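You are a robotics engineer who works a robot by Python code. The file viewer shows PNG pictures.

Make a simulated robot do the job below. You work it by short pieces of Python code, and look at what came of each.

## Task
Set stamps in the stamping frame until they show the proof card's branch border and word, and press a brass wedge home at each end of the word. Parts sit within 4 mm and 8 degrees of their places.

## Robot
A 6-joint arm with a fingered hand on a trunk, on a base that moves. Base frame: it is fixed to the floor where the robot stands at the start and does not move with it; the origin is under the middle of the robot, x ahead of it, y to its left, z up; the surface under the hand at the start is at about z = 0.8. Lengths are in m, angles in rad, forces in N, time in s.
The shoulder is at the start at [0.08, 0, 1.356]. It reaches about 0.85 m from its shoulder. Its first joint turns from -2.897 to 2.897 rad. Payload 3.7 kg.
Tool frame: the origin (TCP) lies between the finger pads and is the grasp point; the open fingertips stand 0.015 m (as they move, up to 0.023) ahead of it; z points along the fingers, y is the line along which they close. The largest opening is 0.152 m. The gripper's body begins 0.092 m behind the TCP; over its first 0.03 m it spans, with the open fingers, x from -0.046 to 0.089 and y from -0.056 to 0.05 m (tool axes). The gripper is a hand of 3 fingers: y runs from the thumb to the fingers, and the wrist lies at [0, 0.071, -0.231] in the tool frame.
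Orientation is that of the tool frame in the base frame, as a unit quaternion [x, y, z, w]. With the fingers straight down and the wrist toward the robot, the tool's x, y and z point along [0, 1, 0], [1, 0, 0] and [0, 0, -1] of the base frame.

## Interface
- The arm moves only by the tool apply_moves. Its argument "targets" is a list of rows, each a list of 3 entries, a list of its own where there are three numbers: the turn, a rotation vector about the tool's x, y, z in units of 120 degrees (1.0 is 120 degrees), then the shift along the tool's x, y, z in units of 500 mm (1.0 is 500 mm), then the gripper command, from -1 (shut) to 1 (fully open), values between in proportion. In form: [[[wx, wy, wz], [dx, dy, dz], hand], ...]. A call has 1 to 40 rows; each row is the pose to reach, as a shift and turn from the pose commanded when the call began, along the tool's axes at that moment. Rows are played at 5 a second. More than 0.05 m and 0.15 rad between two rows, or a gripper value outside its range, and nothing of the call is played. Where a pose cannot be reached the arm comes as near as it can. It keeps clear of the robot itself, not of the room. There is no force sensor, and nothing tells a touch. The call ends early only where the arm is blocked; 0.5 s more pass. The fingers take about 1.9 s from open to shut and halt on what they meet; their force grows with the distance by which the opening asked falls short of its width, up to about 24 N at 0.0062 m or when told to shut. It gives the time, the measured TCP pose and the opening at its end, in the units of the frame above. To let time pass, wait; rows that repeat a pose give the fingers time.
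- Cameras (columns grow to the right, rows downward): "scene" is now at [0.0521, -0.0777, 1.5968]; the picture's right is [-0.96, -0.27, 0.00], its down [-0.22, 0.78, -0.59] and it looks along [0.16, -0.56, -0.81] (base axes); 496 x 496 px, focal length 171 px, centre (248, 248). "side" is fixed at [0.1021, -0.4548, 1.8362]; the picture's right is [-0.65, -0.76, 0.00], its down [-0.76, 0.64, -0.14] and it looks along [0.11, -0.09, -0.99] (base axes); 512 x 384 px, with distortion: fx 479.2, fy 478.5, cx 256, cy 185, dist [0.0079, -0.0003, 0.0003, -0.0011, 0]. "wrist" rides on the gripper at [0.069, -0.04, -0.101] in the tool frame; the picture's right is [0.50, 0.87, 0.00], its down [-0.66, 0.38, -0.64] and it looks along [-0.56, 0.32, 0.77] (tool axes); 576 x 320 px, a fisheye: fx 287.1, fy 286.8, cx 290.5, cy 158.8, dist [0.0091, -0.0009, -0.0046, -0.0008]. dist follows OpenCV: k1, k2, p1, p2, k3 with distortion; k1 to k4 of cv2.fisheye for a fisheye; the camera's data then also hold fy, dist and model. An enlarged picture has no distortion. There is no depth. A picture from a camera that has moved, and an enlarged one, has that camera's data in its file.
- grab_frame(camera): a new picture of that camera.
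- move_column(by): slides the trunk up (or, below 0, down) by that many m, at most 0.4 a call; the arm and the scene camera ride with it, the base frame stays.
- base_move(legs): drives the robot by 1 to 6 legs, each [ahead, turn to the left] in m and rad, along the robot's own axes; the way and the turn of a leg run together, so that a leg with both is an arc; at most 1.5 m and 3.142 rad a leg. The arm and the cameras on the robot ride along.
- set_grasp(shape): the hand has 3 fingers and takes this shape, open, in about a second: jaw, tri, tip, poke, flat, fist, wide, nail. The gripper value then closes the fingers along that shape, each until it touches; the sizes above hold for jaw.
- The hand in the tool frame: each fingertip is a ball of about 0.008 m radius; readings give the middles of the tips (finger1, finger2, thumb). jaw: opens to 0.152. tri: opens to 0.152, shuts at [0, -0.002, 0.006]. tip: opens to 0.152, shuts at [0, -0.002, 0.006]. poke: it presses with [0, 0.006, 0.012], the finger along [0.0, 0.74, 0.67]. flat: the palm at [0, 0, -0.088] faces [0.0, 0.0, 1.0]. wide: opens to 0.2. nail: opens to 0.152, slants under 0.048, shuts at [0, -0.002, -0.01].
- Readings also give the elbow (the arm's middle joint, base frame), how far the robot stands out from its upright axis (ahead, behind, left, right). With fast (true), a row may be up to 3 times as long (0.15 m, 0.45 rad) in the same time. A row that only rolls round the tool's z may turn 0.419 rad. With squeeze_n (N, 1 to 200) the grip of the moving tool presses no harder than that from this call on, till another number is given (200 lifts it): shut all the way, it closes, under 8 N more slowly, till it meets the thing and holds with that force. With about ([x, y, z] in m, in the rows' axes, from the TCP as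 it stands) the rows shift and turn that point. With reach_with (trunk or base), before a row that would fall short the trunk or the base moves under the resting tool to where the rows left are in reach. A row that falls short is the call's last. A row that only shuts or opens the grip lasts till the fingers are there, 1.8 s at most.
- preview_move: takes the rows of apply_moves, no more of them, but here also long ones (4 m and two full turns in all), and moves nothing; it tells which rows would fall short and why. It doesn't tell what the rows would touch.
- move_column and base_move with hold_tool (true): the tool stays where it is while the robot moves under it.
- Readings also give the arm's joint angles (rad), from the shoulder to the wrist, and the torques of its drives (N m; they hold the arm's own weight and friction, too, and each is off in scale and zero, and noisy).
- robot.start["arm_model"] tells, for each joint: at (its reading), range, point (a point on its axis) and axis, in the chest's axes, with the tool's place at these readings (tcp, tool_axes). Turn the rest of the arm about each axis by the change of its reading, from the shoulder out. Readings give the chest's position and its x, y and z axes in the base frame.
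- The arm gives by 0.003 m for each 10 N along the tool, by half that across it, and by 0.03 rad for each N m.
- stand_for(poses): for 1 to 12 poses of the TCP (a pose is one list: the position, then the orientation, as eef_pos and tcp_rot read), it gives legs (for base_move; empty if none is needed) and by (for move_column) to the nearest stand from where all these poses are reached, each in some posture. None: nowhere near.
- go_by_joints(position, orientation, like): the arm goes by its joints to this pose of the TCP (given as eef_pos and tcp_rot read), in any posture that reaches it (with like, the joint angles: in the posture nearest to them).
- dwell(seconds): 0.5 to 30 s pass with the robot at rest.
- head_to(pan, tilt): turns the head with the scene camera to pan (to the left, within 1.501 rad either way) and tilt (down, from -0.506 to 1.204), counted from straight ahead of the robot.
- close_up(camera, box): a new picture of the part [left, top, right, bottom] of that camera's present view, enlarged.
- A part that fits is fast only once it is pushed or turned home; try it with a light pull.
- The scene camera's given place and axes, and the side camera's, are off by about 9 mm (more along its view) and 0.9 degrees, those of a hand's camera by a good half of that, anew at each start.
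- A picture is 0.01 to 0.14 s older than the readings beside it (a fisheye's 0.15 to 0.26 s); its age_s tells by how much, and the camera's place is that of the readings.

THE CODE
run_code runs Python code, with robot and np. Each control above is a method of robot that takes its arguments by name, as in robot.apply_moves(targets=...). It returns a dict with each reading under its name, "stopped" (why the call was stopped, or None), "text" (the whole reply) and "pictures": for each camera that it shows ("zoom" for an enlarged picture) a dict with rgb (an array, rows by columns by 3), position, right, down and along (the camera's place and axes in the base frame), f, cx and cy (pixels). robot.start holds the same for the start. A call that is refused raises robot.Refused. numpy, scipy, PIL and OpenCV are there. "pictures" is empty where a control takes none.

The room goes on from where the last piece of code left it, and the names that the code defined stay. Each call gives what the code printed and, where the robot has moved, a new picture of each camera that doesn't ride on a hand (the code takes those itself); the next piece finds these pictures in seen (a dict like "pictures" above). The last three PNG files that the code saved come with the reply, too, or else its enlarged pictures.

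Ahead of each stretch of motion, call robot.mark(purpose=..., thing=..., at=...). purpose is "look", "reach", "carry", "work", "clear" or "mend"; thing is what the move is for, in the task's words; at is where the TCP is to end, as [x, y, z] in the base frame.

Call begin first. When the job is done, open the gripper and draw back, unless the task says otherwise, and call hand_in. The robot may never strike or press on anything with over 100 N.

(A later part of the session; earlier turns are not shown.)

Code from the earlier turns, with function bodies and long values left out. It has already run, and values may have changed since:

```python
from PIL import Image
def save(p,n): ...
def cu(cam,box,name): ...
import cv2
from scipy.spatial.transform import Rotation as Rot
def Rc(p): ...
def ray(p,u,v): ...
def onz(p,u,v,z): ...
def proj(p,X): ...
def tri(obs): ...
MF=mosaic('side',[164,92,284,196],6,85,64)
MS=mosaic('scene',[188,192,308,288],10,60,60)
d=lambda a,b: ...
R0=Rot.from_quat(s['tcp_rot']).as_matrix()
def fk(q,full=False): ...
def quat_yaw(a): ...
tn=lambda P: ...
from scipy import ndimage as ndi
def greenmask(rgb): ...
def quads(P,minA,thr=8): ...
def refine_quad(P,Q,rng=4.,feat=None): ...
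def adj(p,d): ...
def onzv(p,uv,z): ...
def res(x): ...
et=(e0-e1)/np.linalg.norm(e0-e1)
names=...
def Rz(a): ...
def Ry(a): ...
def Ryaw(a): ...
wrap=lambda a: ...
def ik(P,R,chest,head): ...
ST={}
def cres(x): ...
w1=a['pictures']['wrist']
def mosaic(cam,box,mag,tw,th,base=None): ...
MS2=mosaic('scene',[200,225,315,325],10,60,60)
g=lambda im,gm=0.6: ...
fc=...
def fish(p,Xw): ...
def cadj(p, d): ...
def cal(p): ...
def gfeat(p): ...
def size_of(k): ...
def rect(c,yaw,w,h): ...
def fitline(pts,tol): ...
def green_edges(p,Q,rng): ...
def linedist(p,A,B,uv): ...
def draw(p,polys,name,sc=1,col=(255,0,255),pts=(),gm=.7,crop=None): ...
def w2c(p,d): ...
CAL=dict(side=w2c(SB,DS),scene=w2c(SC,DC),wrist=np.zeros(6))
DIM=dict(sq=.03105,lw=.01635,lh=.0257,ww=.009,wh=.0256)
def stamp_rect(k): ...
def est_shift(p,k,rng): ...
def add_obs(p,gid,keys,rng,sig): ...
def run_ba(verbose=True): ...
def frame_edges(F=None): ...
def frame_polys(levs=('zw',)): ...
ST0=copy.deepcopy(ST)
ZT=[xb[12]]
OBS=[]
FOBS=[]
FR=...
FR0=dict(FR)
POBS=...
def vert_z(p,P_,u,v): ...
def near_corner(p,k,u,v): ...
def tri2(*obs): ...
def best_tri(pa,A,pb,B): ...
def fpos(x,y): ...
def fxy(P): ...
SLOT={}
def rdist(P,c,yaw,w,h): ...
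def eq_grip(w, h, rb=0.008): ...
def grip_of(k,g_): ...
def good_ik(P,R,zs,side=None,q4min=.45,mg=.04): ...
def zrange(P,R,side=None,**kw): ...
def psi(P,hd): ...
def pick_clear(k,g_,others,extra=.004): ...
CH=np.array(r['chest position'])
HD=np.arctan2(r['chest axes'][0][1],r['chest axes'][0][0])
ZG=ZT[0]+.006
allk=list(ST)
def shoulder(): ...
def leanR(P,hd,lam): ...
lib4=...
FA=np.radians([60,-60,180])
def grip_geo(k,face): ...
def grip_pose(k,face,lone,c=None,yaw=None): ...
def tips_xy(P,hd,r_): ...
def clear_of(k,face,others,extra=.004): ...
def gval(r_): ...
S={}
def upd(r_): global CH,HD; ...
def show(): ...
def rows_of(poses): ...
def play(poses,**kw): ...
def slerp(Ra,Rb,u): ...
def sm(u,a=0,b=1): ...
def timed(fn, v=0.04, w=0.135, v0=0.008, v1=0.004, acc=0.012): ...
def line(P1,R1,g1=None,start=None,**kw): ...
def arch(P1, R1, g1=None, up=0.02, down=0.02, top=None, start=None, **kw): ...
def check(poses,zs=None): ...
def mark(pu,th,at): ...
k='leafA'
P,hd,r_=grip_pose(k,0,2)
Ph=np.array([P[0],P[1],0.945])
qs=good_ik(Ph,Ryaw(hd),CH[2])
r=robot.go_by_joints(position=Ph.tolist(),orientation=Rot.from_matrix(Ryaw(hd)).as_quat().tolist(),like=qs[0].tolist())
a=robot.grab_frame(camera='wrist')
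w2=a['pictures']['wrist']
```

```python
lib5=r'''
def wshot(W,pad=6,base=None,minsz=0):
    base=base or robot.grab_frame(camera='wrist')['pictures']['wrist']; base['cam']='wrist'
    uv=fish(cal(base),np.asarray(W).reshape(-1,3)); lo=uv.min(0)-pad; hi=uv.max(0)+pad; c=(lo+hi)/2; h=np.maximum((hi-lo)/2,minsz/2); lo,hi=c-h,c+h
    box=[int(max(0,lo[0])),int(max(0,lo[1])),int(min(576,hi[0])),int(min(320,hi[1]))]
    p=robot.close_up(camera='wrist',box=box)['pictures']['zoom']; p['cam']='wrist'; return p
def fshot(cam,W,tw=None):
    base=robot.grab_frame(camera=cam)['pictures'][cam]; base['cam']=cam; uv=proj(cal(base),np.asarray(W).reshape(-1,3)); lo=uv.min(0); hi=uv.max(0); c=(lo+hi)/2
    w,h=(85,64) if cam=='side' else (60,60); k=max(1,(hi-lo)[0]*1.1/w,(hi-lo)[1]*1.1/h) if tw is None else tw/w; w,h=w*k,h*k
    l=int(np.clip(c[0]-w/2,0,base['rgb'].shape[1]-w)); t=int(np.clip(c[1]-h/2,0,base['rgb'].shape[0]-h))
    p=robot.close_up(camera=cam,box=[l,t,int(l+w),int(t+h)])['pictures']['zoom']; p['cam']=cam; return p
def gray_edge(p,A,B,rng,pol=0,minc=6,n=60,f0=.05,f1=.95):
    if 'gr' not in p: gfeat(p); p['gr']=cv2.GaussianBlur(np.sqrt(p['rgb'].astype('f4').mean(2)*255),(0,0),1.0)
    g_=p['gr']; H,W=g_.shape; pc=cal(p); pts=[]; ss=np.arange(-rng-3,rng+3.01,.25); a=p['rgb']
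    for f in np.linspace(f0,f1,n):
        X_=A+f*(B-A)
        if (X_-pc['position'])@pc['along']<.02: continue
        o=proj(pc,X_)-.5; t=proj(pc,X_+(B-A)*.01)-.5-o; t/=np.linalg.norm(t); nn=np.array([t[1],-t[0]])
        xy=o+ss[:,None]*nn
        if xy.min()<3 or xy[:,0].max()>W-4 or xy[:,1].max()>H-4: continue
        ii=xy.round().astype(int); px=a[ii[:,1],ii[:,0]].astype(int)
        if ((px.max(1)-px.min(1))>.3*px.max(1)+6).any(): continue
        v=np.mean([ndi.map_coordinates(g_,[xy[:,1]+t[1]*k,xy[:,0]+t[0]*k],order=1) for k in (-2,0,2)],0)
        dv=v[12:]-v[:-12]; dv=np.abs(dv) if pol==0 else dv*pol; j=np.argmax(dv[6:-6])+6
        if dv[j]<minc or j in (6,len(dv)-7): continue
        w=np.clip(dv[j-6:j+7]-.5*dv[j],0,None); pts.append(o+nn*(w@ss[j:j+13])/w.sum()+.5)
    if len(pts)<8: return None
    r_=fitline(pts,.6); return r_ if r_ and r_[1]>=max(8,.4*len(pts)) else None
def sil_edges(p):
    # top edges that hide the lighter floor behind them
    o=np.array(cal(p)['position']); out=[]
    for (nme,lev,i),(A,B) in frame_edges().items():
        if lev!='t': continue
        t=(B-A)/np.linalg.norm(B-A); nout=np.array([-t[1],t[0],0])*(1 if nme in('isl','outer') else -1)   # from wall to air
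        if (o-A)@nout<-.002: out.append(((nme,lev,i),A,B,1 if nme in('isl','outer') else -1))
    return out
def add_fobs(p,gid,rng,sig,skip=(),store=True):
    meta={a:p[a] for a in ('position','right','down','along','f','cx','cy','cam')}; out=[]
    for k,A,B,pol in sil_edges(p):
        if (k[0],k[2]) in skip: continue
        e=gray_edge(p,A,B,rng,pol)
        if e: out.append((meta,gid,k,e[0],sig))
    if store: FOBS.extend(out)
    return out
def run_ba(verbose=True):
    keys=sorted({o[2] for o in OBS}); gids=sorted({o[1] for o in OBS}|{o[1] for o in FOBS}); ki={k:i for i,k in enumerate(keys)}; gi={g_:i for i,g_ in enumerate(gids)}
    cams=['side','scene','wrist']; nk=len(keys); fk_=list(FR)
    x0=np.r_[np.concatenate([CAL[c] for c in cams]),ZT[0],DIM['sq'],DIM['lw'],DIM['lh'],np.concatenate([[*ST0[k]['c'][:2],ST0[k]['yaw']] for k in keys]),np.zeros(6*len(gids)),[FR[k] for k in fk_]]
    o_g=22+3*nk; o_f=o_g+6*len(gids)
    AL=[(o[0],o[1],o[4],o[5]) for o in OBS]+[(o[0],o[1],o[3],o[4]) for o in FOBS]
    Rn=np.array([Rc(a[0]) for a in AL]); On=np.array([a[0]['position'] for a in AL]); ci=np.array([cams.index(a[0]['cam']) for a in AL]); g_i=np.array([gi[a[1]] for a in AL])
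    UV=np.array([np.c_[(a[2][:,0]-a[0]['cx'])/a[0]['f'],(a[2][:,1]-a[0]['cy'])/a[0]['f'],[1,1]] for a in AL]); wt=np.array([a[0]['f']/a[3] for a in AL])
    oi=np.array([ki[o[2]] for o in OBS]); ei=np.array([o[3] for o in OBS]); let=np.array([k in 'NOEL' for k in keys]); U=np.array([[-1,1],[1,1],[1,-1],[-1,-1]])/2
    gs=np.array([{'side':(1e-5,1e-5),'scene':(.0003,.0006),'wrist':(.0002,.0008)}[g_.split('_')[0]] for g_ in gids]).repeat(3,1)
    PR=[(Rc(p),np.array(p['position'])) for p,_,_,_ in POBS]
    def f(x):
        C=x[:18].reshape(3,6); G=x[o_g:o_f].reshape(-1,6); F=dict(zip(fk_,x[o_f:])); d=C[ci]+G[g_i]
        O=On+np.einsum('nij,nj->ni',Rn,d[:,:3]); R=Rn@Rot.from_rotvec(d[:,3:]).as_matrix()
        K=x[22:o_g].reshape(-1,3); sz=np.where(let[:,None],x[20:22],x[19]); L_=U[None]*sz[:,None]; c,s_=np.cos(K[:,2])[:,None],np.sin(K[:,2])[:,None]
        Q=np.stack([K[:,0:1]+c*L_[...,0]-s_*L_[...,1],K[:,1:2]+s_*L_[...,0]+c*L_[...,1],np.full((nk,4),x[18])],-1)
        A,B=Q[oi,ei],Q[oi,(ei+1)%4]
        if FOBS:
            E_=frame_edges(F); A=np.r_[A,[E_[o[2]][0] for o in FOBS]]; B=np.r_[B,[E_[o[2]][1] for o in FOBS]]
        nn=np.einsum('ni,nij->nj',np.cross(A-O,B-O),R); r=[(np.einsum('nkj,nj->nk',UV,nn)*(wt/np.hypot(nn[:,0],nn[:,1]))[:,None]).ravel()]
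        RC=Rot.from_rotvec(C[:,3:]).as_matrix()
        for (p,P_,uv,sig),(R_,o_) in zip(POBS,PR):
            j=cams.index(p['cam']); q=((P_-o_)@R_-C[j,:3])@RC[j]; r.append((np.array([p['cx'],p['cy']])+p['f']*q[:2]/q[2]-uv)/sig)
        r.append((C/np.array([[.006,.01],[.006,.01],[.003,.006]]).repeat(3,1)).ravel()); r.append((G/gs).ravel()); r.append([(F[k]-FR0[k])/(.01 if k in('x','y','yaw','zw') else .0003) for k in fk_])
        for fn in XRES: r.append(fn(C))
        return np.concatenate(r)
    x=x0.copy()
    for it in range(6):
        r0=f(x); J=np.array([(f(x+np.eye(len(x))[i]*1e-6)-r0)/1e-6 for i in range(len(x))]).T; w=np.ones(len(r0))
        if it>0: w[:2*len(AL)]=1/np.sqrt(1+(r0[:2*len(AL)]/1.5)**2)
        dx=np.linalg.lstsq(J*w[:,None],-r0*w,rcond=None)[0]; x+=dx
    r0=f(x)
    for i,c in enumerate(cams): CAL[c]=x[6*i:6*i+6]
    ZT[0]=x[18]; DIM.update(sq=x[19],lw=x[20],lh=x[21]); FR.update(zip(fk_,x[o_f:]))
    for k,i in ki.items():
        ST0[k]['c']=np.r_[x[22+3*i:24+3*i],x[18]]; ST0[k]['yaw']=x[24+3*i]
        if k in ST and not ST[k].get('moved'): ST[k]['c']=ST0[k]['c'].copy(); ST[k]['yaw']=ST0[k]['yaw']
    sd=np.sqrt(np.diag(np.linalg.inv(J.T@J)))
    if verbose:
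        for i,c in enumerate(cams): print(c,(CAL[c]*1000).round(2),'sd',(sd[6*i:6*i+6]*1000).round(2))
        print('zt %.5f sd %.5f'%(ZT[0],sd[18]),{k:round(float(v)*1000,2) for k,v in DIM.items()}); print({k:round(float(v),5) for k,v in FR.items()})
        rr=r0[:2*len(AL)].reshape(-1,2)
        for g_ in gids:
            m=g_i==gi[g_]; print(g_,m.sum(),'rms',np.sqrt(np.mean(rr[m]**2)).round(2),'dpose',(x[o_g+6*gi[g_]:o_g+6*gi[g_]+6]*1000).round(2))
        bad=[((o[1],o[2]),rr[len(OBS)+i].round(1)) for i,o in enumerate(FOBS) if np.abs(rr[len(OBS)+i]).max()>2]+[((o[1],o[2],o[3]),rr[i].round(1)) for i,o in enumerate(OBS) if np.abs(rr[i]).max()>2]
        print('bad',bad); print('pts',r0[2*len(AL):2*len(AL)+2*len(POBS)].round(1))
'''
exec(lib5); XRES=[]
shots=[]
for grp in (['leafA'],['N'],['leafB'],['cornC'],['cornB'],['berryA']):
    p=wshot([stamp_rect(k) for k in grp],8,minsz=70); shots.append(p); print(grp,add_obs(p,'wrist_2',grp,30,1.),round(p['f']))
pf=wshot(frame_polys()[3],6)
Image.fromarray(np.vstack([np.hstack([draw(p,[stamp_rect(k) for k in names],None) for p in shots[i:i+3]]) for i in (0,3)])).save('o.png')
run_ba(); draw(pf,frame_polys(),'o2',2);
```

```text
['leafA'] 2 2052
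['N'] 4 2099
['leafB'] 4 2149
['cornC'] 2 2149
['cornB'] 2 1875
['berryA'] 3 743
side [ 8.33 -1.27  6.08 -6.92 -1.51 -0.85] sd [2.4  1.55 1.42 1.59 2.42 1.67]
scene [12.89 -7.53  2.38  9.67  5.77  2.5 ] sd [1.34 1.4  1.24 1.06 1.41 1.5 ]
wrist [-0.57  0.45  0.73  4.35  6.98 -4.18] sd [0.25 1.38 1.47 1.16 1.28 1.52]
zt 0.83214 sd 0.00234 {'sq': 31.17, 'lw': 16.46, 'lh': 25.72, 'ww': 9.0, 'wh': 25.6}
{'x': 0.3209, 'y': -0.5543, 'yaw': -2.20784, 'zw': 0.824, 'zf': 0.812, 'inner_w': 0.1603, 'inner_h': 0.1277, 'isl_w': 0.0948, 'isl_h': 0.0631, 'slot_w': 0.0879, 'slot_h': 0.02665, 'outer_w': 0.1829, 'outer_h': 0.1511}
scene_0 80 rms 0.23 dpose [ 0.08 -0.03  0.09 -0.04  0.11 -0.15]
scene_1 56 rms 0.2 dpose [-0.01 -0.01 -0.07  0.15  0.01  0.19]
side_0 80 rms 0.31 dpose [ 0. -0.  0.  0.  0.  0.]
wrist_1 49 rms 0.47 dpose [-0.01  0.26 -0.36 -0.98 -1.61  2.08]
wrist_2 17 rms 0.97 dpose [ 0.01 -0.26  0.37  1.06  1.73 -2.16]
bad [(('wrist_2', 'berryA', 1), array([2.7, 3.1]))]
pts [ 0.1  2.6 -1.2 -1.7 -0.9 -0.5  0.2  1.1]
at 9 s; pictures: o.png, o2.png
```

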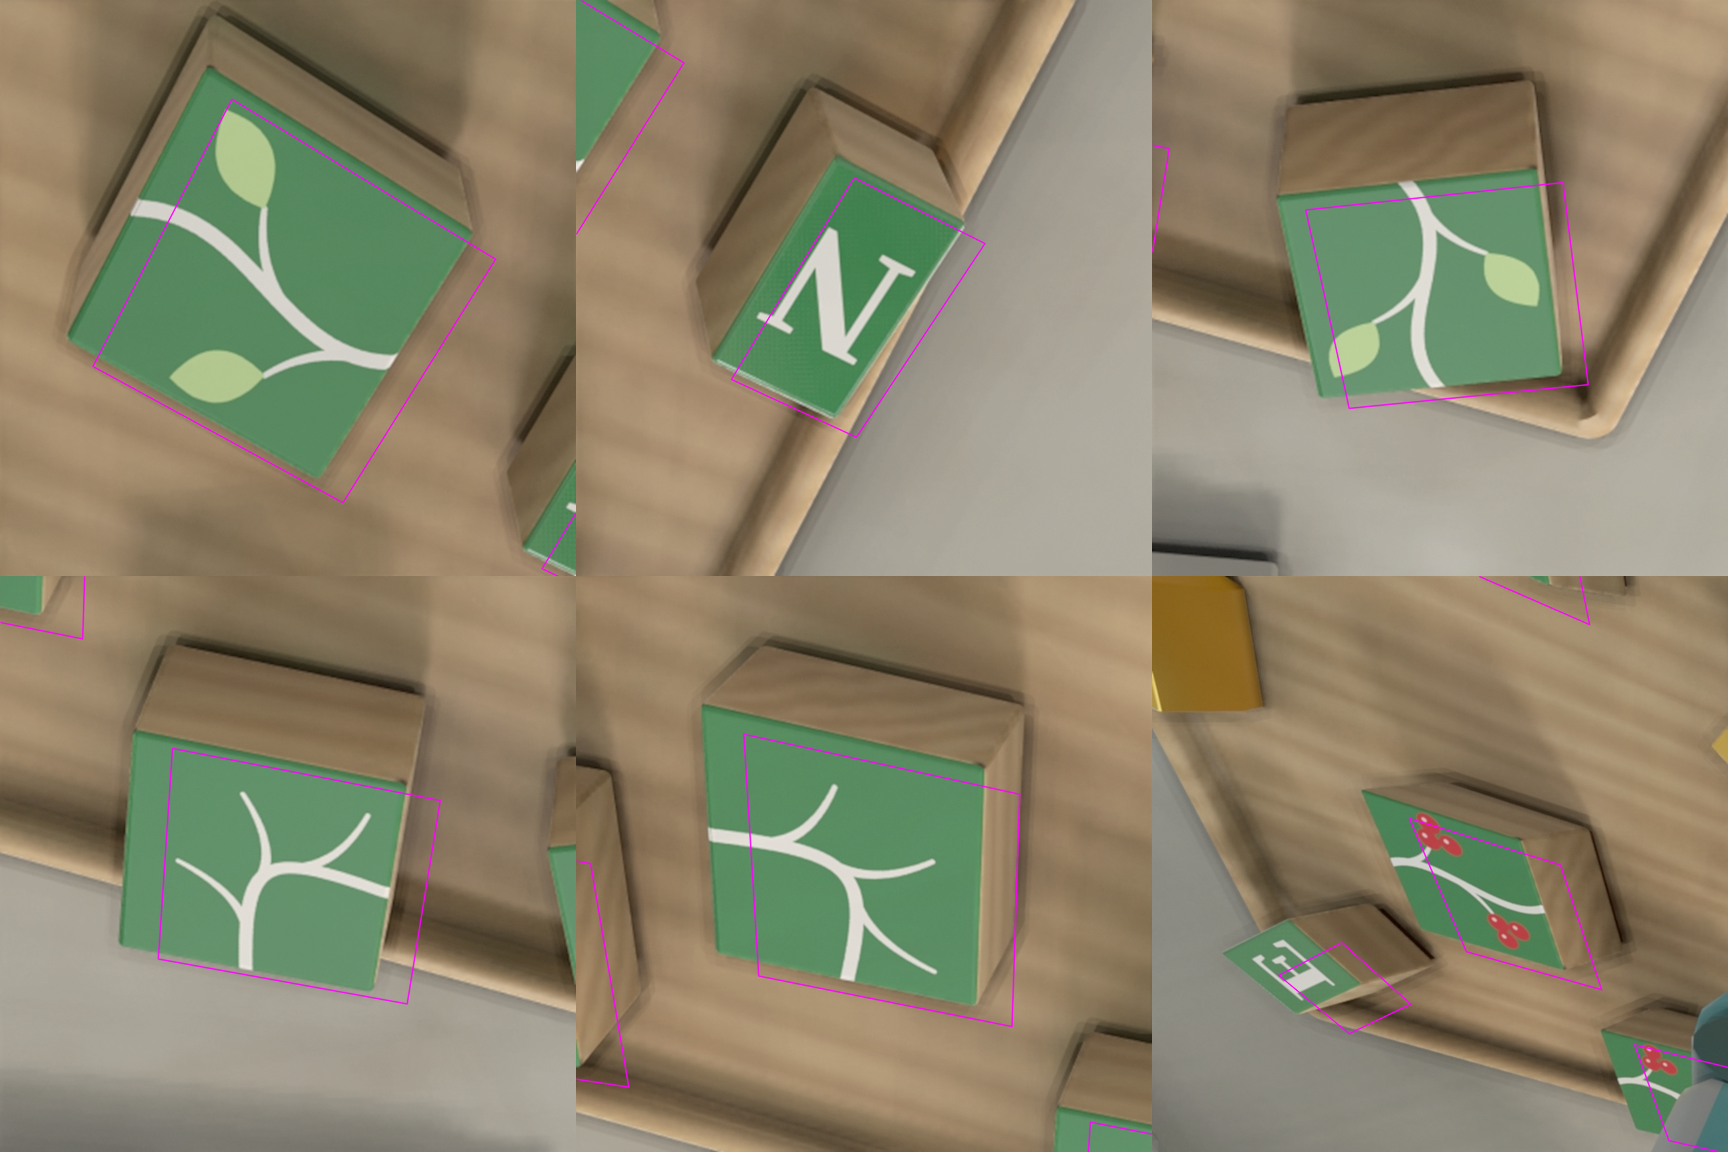

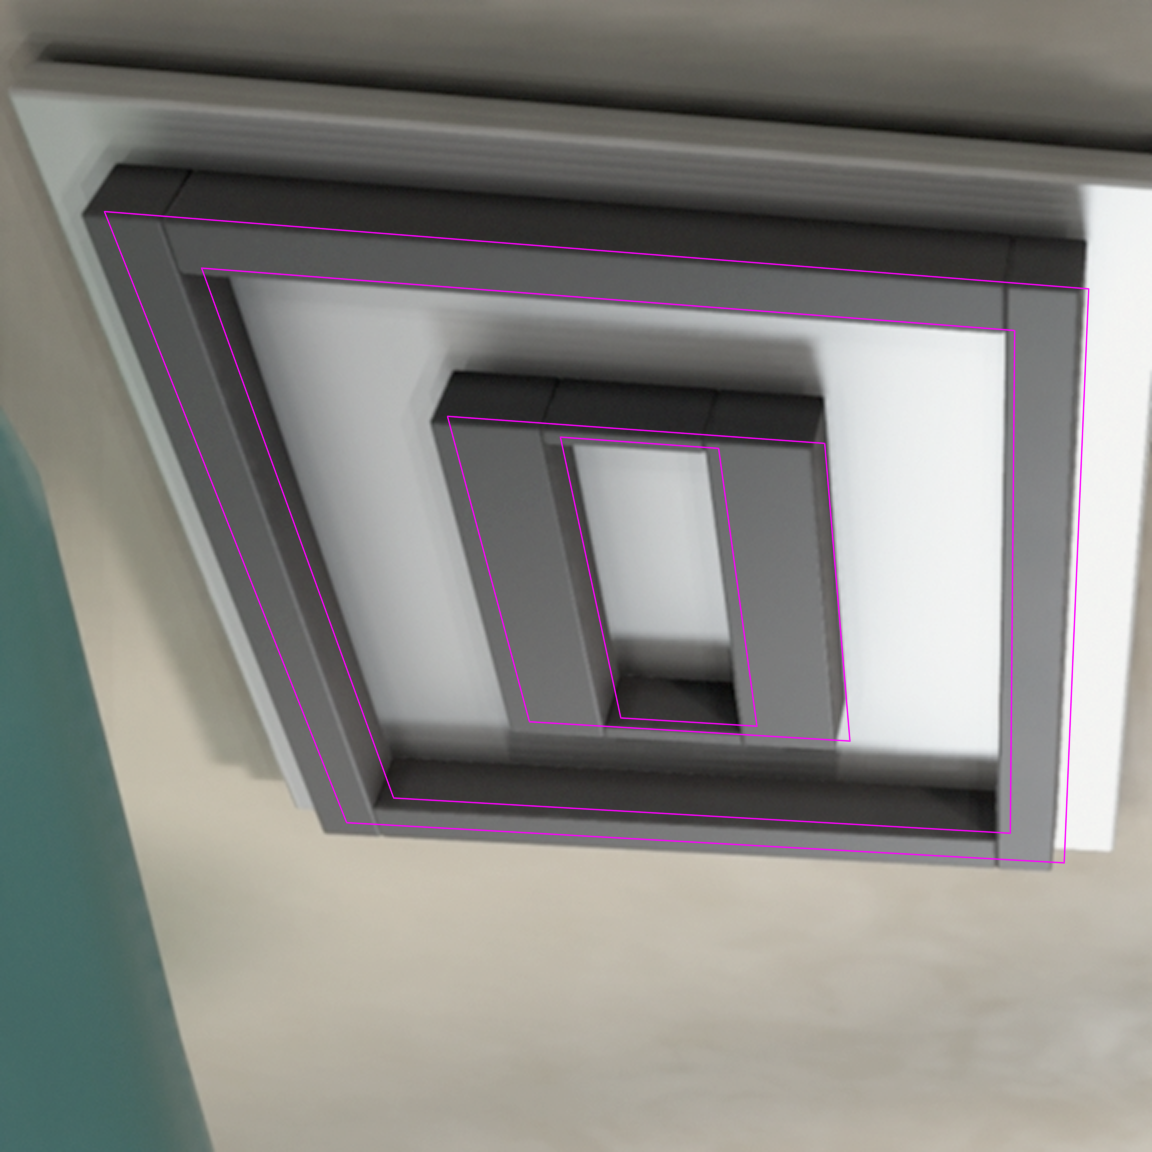

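```python
src_ba=lib5[lib5.index('def run_ba'):]
src_ba=src_ba.replace("'wrist':(.0002,.0008)","'wrist':(.0003,.002)").replace("'scene':(.0003,.0006)","'scene':(.0003,.001)")
src_ba=src_ba.replace("A,B=Q[oi,ei],Q[oi,(ei+1)%4]","A,B=Q[oi,ei],Q[oi,(ei+1)%4]; vis=np.cross(B-A,O[:len(A)]-A)[:,2]>0; dz=np.outer(vis,[0,0,F['hl']]); A=A-dz; B=B-dz")
src_ba=src_ba.replace("(.01 if k in('x','y','yaw','zw') else .0003)","(.01 if k in('x','y','yaw','zw','hl') else .0004)")
exec(src_ba); FR['hl']=FR0['hl']=0.0003
OBS[:]=[o for o in OBS if not(o[1]=='wrist_2' and o[2]=='berryA')]; run_ba(False)
OBS[:]=[o for o in OBS if o[1]!='wrist_2']
for p,grp in zip(shots,(['leafA'],['N'],['leafB'],['cornC'],['cornB'],['berryA','E'])): print(grp,add_obs(p,'wrist_2',grp,12,1.))
run_ba(False)
FR.update(zw=ZT[0]-.0098,zf=ZT[0]-.022)
W=onzv(cal(MF),(np.array(fc['inner'])+.5)/2.5+[60,50],FR['zw']); e=W[1]-W[0]+W[2]-W[3]; FR.update(x=W.mean(0)[0],y=W.mean(0)[1],yaw=np.arctan2(e[1],e[0])); FR0.update({k:FR[k] for k in('x','y','yaw','zw','zf')})
pf['cam']='wrist'
oo=[add_fobs(MF,'side_0',3,.5),add_fobs(MS2,'scene_1',3,.6),add_fobs(MS,'scene_0',3,.6),add_fobs(pf,'wrist_2',5,.8)]; print([[o[2] for o in x] for x in oo])
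run_ba()
draw(pf,frame_polys(),'o2',2,pts=[u for o in oo[3] for u in o[3]]); draw(MF,frame_polys(),'o',2,pts=[u for o in oo[0] for u in o[3]]);
```

```text
['leafA'] 4
['N'] 4
['leafB'] 4
['cornC'] 4
['cornB'] 4
['berryA', 'E'] 8
[[('inner', 't', 2), ('isl', 't', 0), ('isl', 't', 3), ('slot', 't', 1), ('slot', 't', 2), ('outer', 't', 0), ('outer', 't', 3)], [('inner', 't', 2), ('isl', 't', 0), ('isl', 't', 1), ('slot', 't', 2), ('outer', 't', 0), ('outer', 't', 1)], [('inner', 't', 2), ('isl', 't', 0), ('isl', 't', 1), ('slot', 't', 2), ('outer', 't', 0), ('outer', 't', 1)], [('slot', 't', 1), ('outer', 't', 3)]]
side [ 2.23 -1.28  6.15 -7.44  5.28 -0.54] sd [2.07 1.57 1.43 1.66 2.05 1.58]
scene [11.44 -7.3   1.77 11.15  8.31  1.49] sd [1.28 1.18 1.25 1.1  1.48 1.46]
wrist [-1.12  1.98 -2.22  1.24  8.85 -3.17] sd [0.27 1.15 1.23 1.54 1.75 1.86]
zt 0.83592 sd 0.00179 {'sq': 31.08, 'lw': 16.39, 'lh': 25.65, 'ww': 9.0, 'wh': 25.6}
{'x': 0.31916, 'y': -0.55544, 'yaw': -2.20833, 'zw': 0.82753, 'zf': 0.80886, 'inner_w': 0.1603, 'inner_h': 0.12774, 'isl_w': 0.0953, 'isl_h': 0.06312, 'slot_w': 0.08783, 'slot_h': 0.0268, 'outer_w': 0.18335, 'outer_h': 0.15127, 'hl': 9e-05}
scene_0 86 rms 0.24 dpose [ 0.07 -0.11  0.14  0.23  0.29  0.17]
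scene_1 62 rms 0.22 dpose [ 0.02  0.04 -0.11  0.28  0.33  0.  ]
side_0 87 rms 0.31 dpose [ 0. -0.  0. -0.  0.  0.]
wrist_1 49 rms 0.34 dpose [ 0.    0.27 -0.51 -0.99 -5.41  1.57]
wrist_2 30 rms 1.85 dpose [-0.01 -0.25  0.48  1.13  6.39 -1.92]
bad [(('wrist_2', ('outer', 't', 3)), array([9.9, 9.5]))]
pts [-0.4  2.  -1.5 -2.  -1.2 -0.3 -0.1  1.3]
at 9 s; pictures: o2.png, o.png
```

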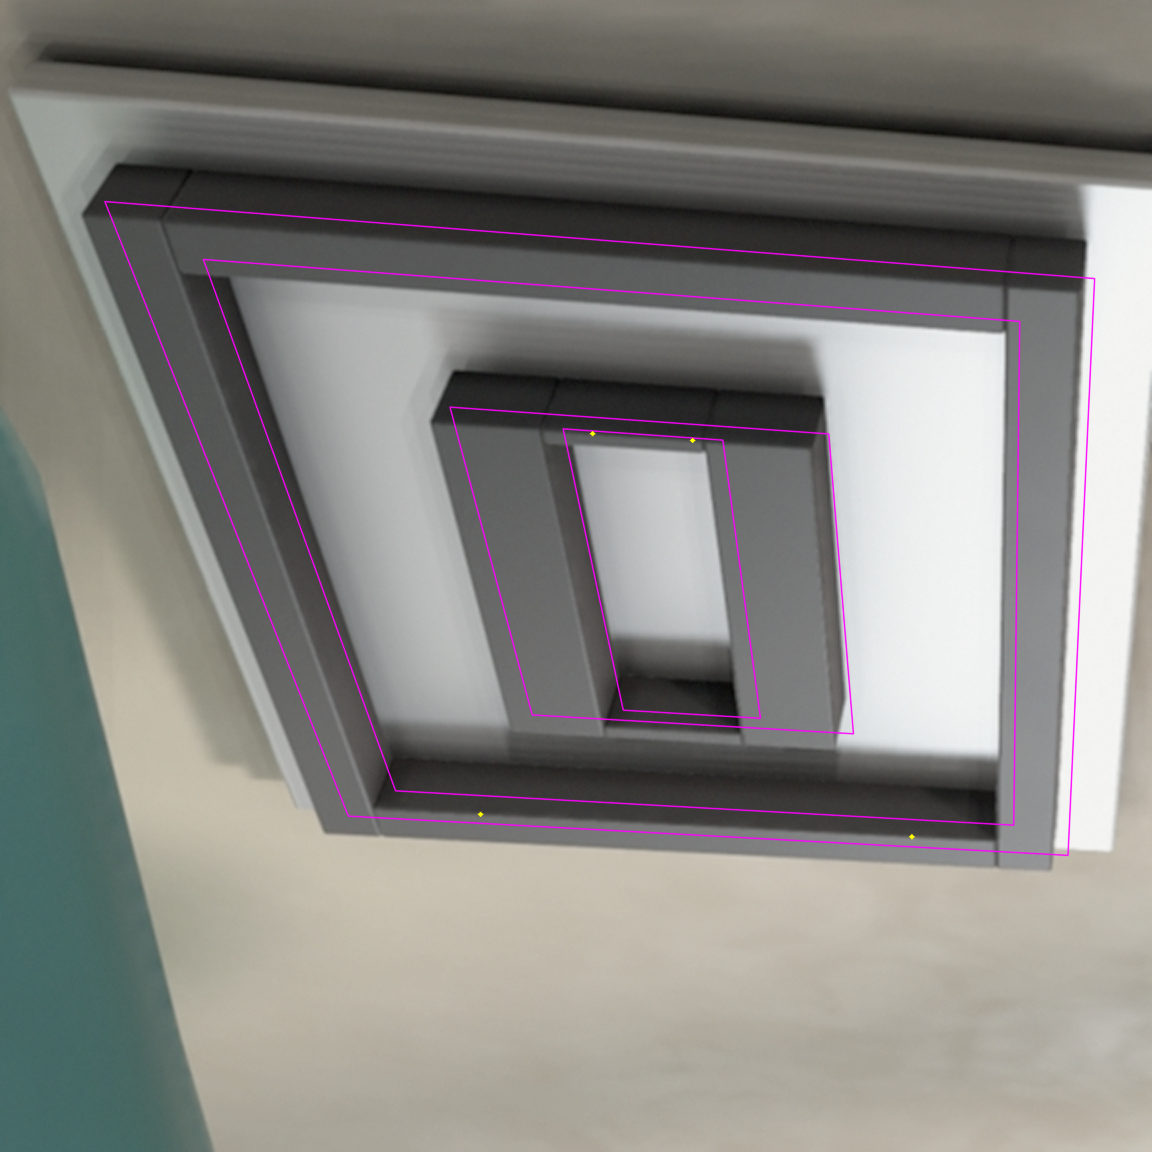

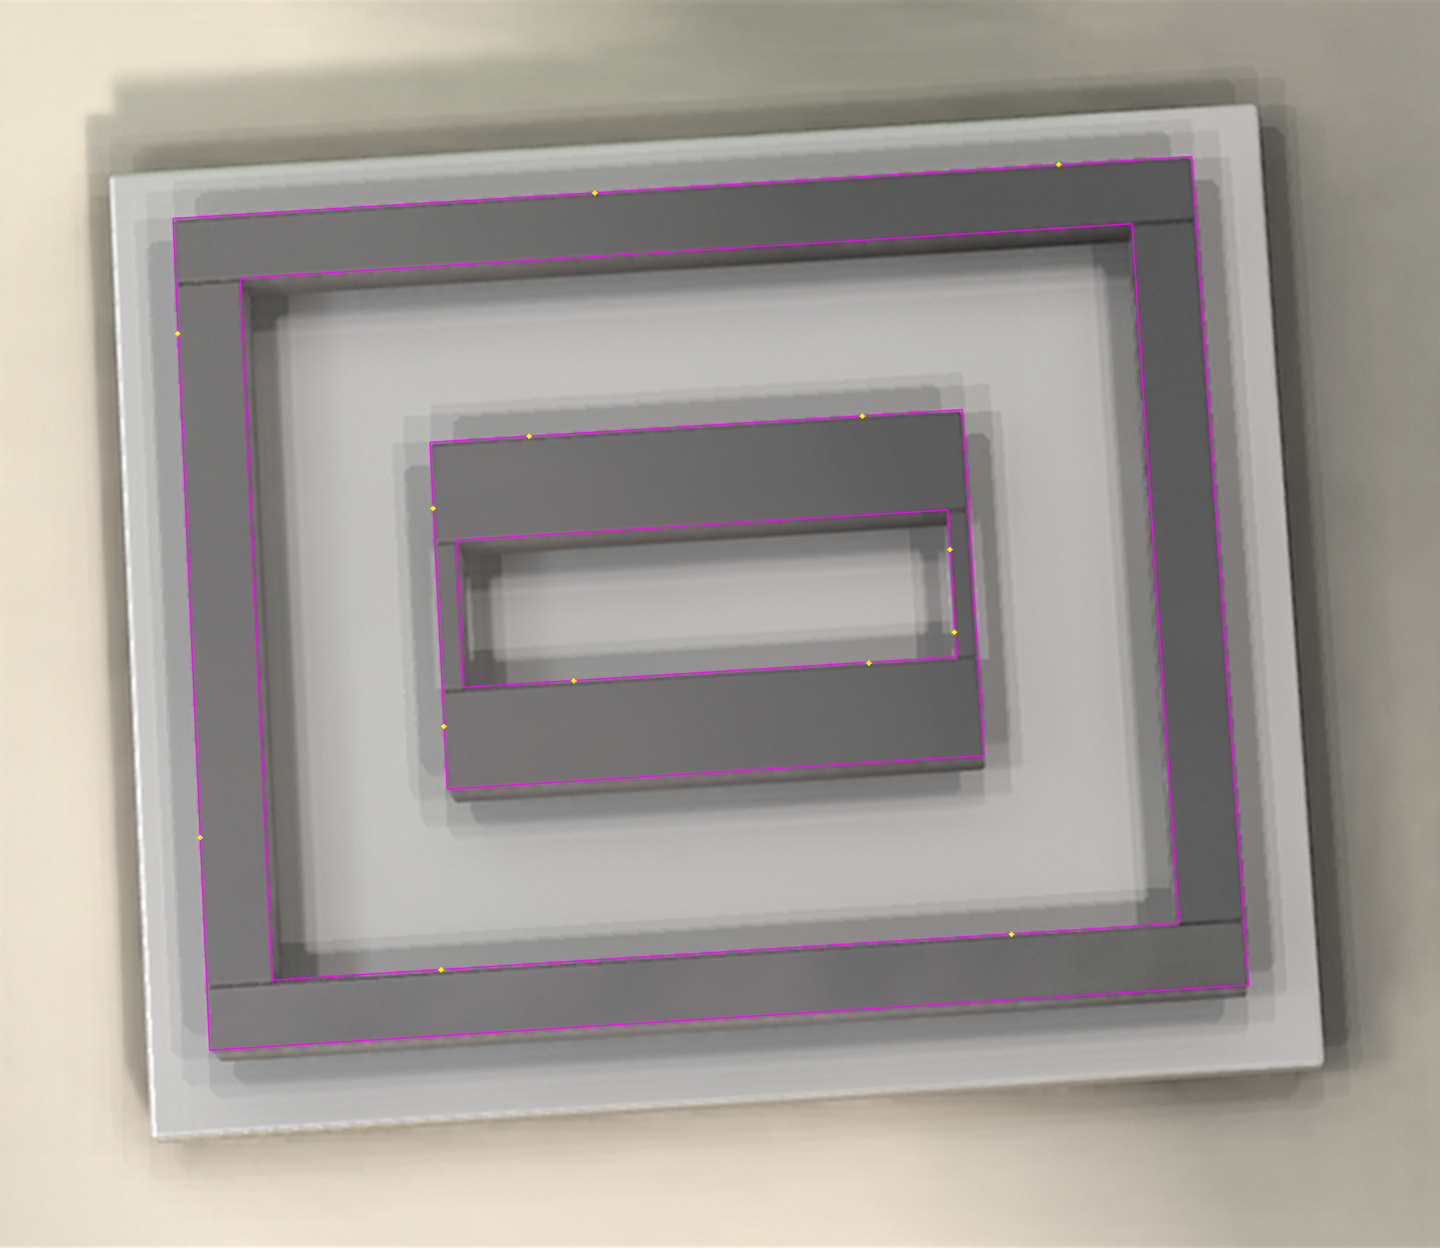

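```python
GP={}
TCc=-(np.array([[.5,.866,0],[-.6634,.383,-.6428],[-.5567,.3214,.766]])@np.array([.069,-.04,-.101]))
def gd(cam,G):
    G=np.array(G,float)
    if cam=='wrist': G[:3]-=np.cross(G[3:],TCc)
    return G
def cal(p): return cadj(p,CAL[p['cam']]+gd(p['cam'],GP.get(p.get('gid'),np.zeros(6))))
src_ba=src_ba.replace("d=C[ci]+G[g_i]","d=C[ci]+G[g_i]; d[:,:3]-=np.cross(G[g_i][:,3:],TCc)*(ci==2)[:,None]").replace("'wrist':(.0003,.002)","'wrist':(.0005,.003)")
src_ba=src_ba.replace("    ZT[0]=x[18];","    GP.update({g_:x[o_g+6*i:o_g+6*i+6] for g_,i in gi.items()})\n    ZT[0]=x[18];")
exec(src_ba)
FOBS[:]=[o for o in FOBS if o[1]!='wrist_2']; pf['gid']='wrist_2'; MF['gid']='side_0'; MS2['gid']='scene_1'
run_ba(False); o3=add_fobs(pf,'wrist_2',4,.8); print([o[2] for o in o3]); run_ba()
draw(pf,frame_polys(),'o2',2,pts=[u for o in o3 for u in o[3]])
P,hd,r_=grip_pose('leafA',0,2); print(P)
path=line([P[0],P[1],ZT[0]+.04],Ryaw(hd),gval(r_+.005),v=.009,v0=.004); check(path)
print(robot.preview_move(targets=rows_of(path))['text'])
```

```text
[('inner', 't', 1), ('inner', 't', 2), ('isl', 't', 0), ('slot', 't', 1), ('slot', 't', 2), ('outer', 't', 0), ('outer', 't', 3)]
side [ 3.39 -3.34  6.63 -9.34  3.67 -1.09] sd [1.94 1.6  1.46 1.64 1.89 1.62]
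scene [11.44 -8.01  2.18  9.56  7.64  1.5 ] sd [1.29 1.16 1.27 1.05 1.47 1.49]
wrist [-1.21  1.51 -0.97  3.46  9.09 -3.48] sd [0.46 1.17 1.24 2.07 2.23 2.33]
zt 0.83392 sd 0.00176 {'sq': 31.12, 'lw': 16.43, 'lh': 25.69, 'ww': 9.0, 'wh': 25.6}
{'x': 0.31974, 'y': -0.555, 'yaw': -2.20822, 'zw': 0.82666, 'zf': 0.80886, 'inner_w': 0.16035, 'inner_h': 0.12773, 'isl_w': 0.0951, 'isl_h': 0.06313, 'slot_w': 0.08796, 'slot_h': 0.02683, 'outer_w': 0.18321, 'outer_h': 0.15127, 'hl': 3e-05}
scene_0 86 rms 0.2 dpose [ 0.06 -0.07  0.07  0.18  0.26  0.1 ]
scene_1 62 rms 0.2 dpose [ 0.01  0.03 -0.05  0.17  0.16  0.01]
side_0 87 rms 0.24 dpose [ 0. -0.  0.  0.  0.  0.]
wrist_1 49 rms 0.26 dpose [-0.03  0.29 -0.77 -1.97 -6.27  0.43]
wrist_2 35 rms 0.23 dpose [-0.   -0.25  0.74  3.03  8.7  -1.3 ]
bad []
pts [-0.3  2.2 -1.4 -1.8 -1.  -0.5  0.1  1.1]
[ 0.0876 -0.7011  0.8339]
rows 9 margin 0.499 q4 0.98 elbow z 1.114 step 0.03
every row is in reach
fingertips at the last pose, as now bent (base frame): [[0.003, -0.701, 0.868], [0.13, -0.628, 0.868], [0.13, -0.774, 0.868]]
at 9 s; pictures: scene, side, o2.png
```

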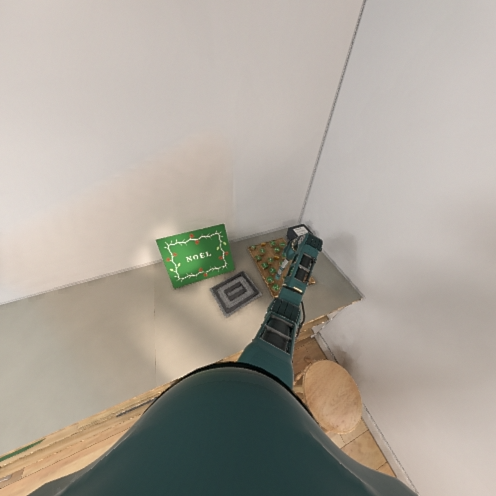

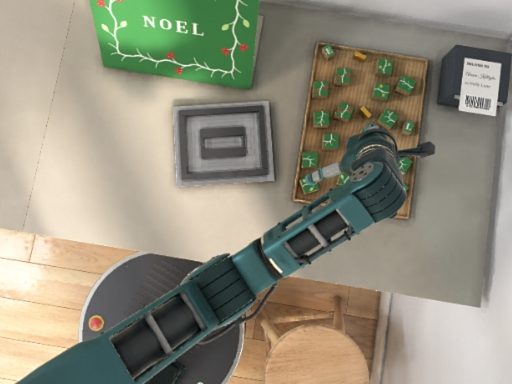

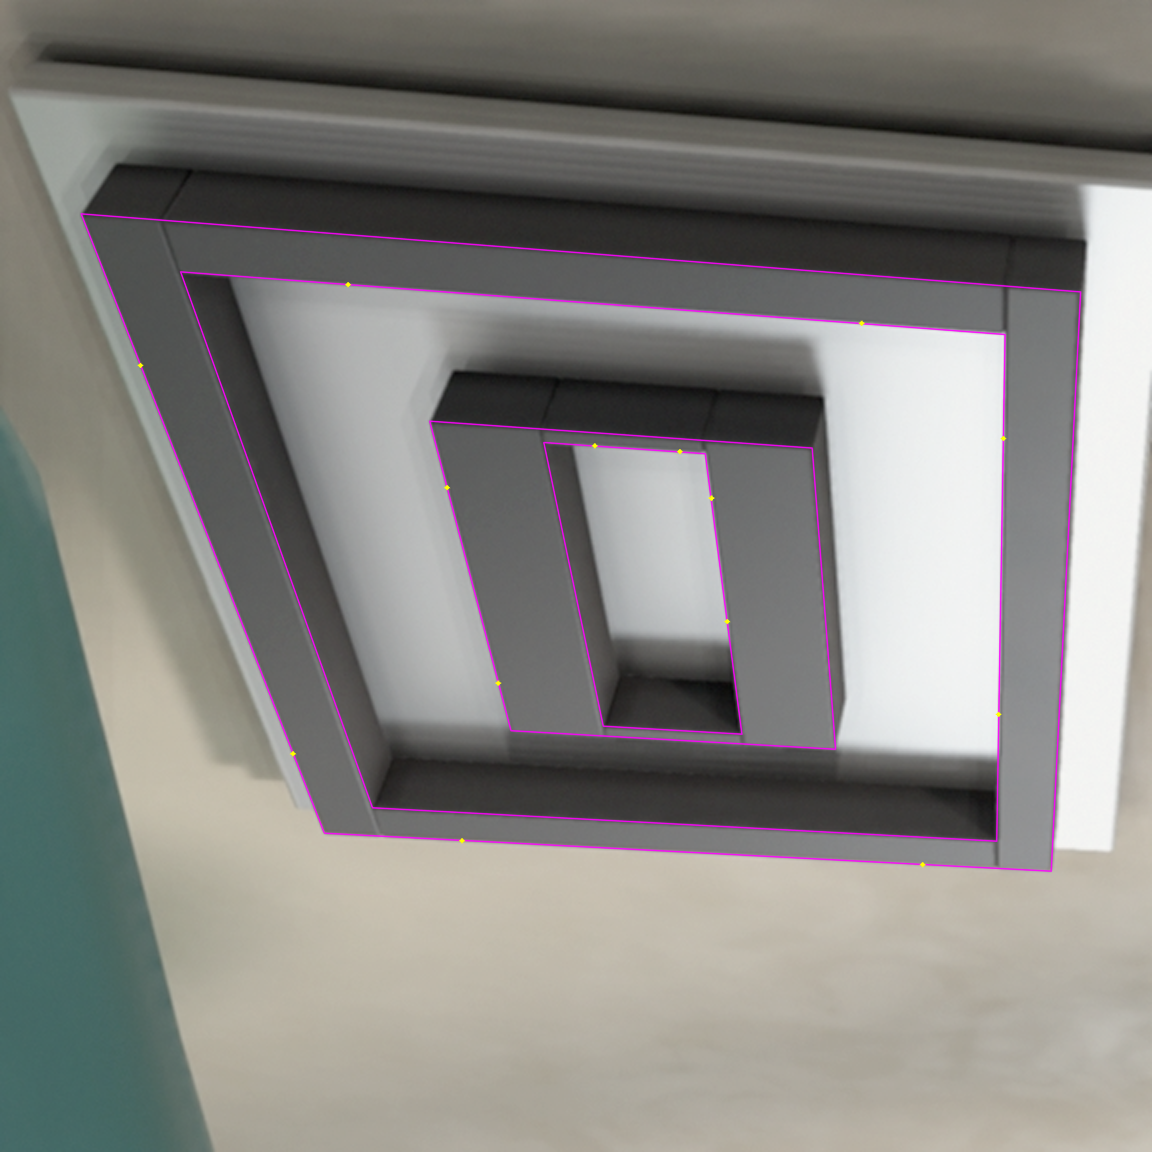

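```python
FPo=frame_polys()
print([vert_z(pf,FPo[a][b],u/2,v/2) for a,b,u,v in ((1,1,454,372),(1,2,822,397),(3,1,117,164),(3,2,1085,241),(0,0,391,757))])
mark('reach','leaf stamp',[P[0],P[1],ZT[0]+.006])
r=play(path); print(r['fingertips'])
w3=robot.grab_frame(camera='wrist')['pictures']['wrist']; w3['cam']='wrist'; Image.fromarray(w3['rgb']).resize((1152,640),Image.LANCZOS).save('w3.png')
def tipsW(): return S['P']+S['tips']@S['R'].T
def ball_poly(p,C,rad=.008):
    o=np.array(cal(p)['position']); d=C-o; D=np.linalg.norm(d); d/=D; a=np.cross(d,[0,0,1.]); a/=np.linalg.norm(a); b=np.cross(d,a); t=np.linspace(0,2*np.pi,48,endpoint=False)
    return C-d*rad*rad/D+(np.outer(np.cos(t),a)+np.outer(np.sin(t),b))*rad*np.sqrt(1-(rad/D)**2)
tp=[wshot([t],30) for t in tipsW()]
Image.fromarray(np.hstack([draw(p,[ball_poly(p,t) for t in tipsW()],None) for p in tp])).save('o.png')
```

```text
[(np.float64(0.8158662781405095), np.float64(0.5806947354195653)), (np.float64(0.8157356706458245), np.float64(0.3197745235963424)), (np.float64(0.8155642540624416), np.float64(0.4055785671151027)), (np.float64(0.8156418075619036), np.float64(0.22763110328214603)), (np.float64(0.8154270073500277), np.float64(0.04921280315127477))]
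t 11.7 P [ 0.0885 -0.7014  0.8746] err mm [ 0.9 -0.3  0.7] rot err deg [-0.03  0.11 -0.02] q [ 0.482  0.674  0.     1.004  0.447 -1.133  2.405] zs 1.3581 w 0.0502 tip r [33.9 33.7 35.2] z [7.5 7.5 5.9]
[[0.0294, 0.0168, 0.0075], [-0.0293, 0.0167, 0.0075], [-0.0002, -0.0352, 0.0059]]
at 12 s; pictures: scene, side, w3.png, o.png
```

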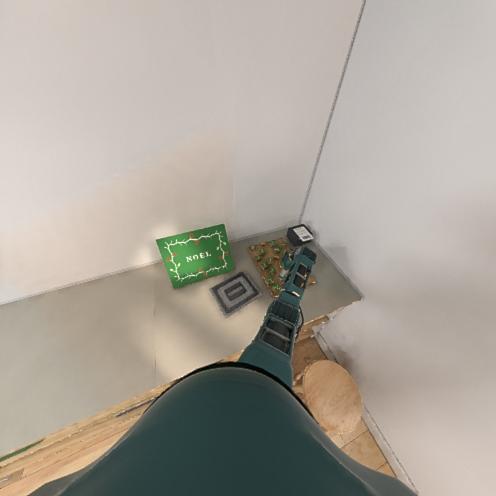

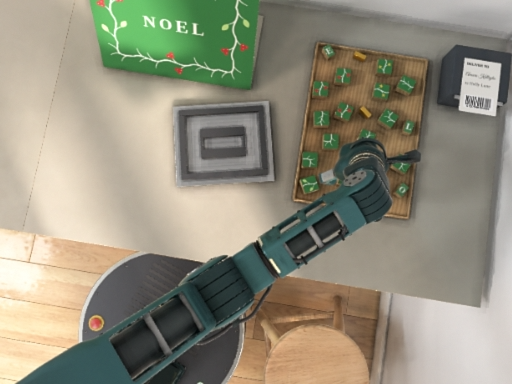

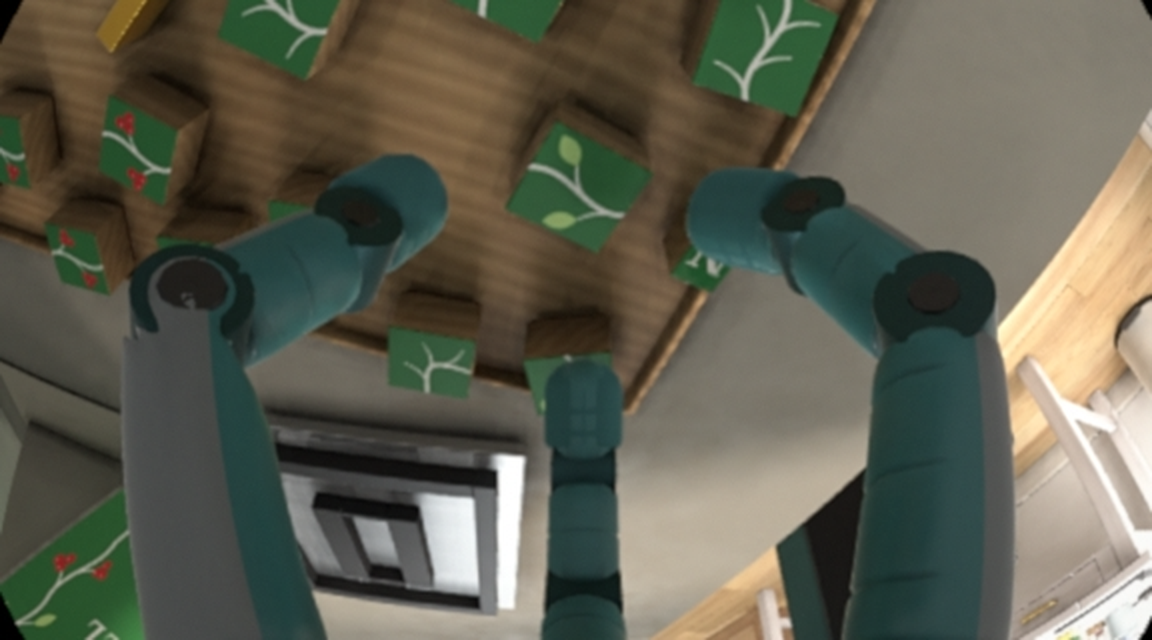

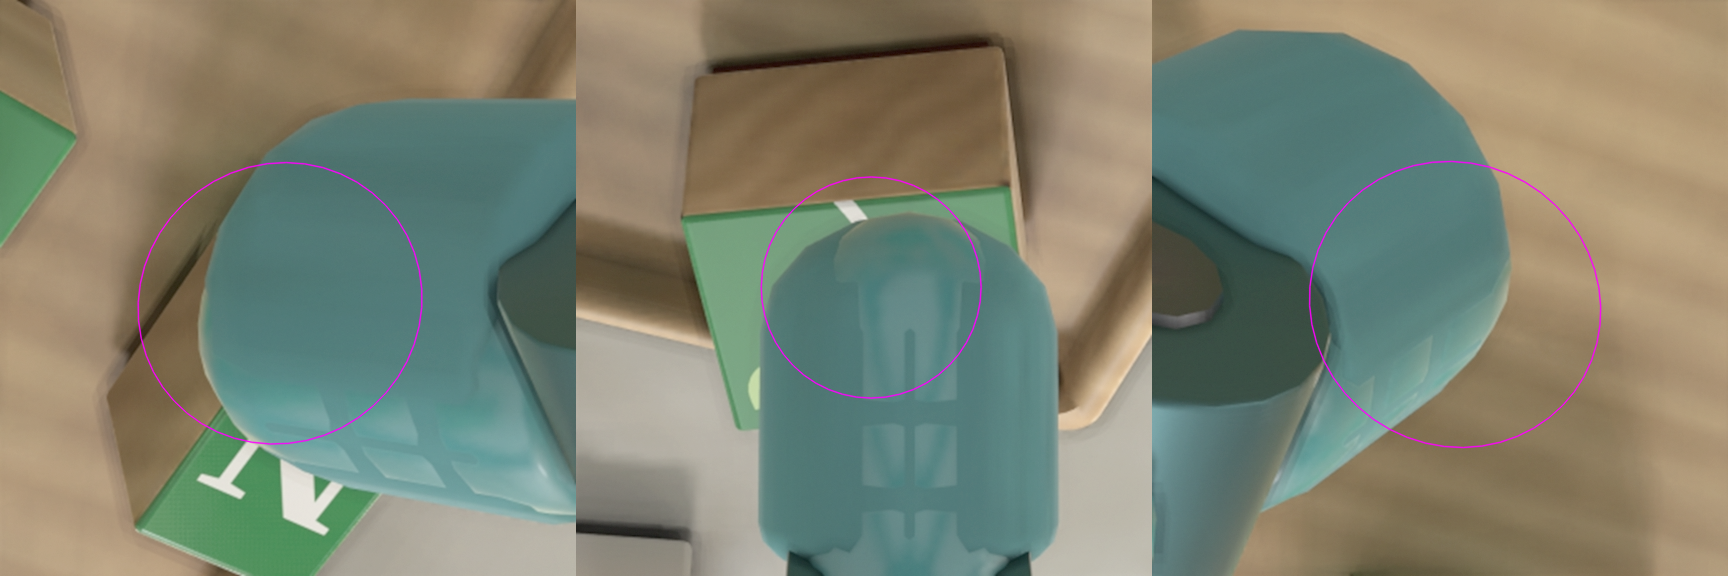

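```python
a=robot.grab_frame(camera='wrist'); print(a.keys(),a['text'])
CM=np.array([.069,-.04,-.101])
RM=R0.T@Rc(robot.start['pictures']['wrist']); print(RM.T)
RM=np.array([[.5,.8660254,0],[-.6634139,.3830222,-.6427876],[-.5566704,.3213938,.7660444]]).T
def tool_of(p):
    R=Rc(p)@RM.T; return np.array(p['position'])-R@CM,R
for p in (robot.start['pictures']['wrist'],w1,w2,w3,tp[0],tp[2],a['pictures']['wrist']):
    Pp,Rp=tool_of(p); print(Pp,Rot.from_matrix(Rp).as_quat())
print(S['P'],Rot.from_matrix(S['R']).as_quat(),S['Pc'],Rot.from_matrix(S['Rc']).as_quat())
print(tp[1].keys(), tp[1].get('gid'), GP.keys())
```

```text
dict_keys(['stopped', 'text', 'taken', 'pictures']) taken
[[ 0.4988  0.8667 -0.0001]
 [-0.6647  0.3825 -0.6418]
 [-0.5562  0.3202  0.7669]]
[ 0.5077 -0.3193  1.006 ] [ 0.7071  0.7071 -0.0008 -0.0006]
[-0.0324 -0.6512  1.0053] [ 0.9849  0.1731  0.0002 -0.0002]
[ 0.0877 -0.699   0.9458] [-0.2579  0.9662  0.0007 -0.0002]
[ 0.0869 -0.7007  0.8739] [-0.2582  0.9661  0.0013 -0.0011]
[ 0.0869 -0.7007  0.8739] [-0.2582  0.9661  0.0013 -0.0011]
[ 0.0869 -0.7007  0.8739] [-0.2582  0.9661  0.0013 -0.0011]
[ 0.0869 -0.7007  0.8739] [-0.2582  0.9661  0.0013 -0.0011]
[ 0.0885 -0.7014  0.8746] [-0.259   0.9659  0.     -0.001 ] [ 0.0876 -0.7011  0.8739] [-0.2591  0.9658  0.      0.    ]
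dict_keys(['position', 'right', 'down', 'along', 'f', 'cx', 'cy', 'age_s', 'rgb', 'cam']) None dict_keys(['scene_0', 'scene_1', 'side_0', 'wrist_1', 'wrist_2'])
at 12 s; pictures: none, as the robot has not moved
```

```python
def tipsP(p):
    Pp,Rp=tool_of(p); return Pp+S['tips']@Rp.T
def nocal(p):
    q=dict(p); q['cam']='none'; return q
CAL['none']=np.zeros(6)
pa=wshot(tipsP(w3),45)
draw(nocal(pa),[ball_poly(nocal(pa),t) for t in tipsP(pa)],'o',2)
ps_=fshot('scene',tipsW(),60); draw(ps_,[ball_poly(ps_,t) for t in tipsP(pa)],'o2',2);
```

```text
at 12 s; pictures: o.png, o2.png
```

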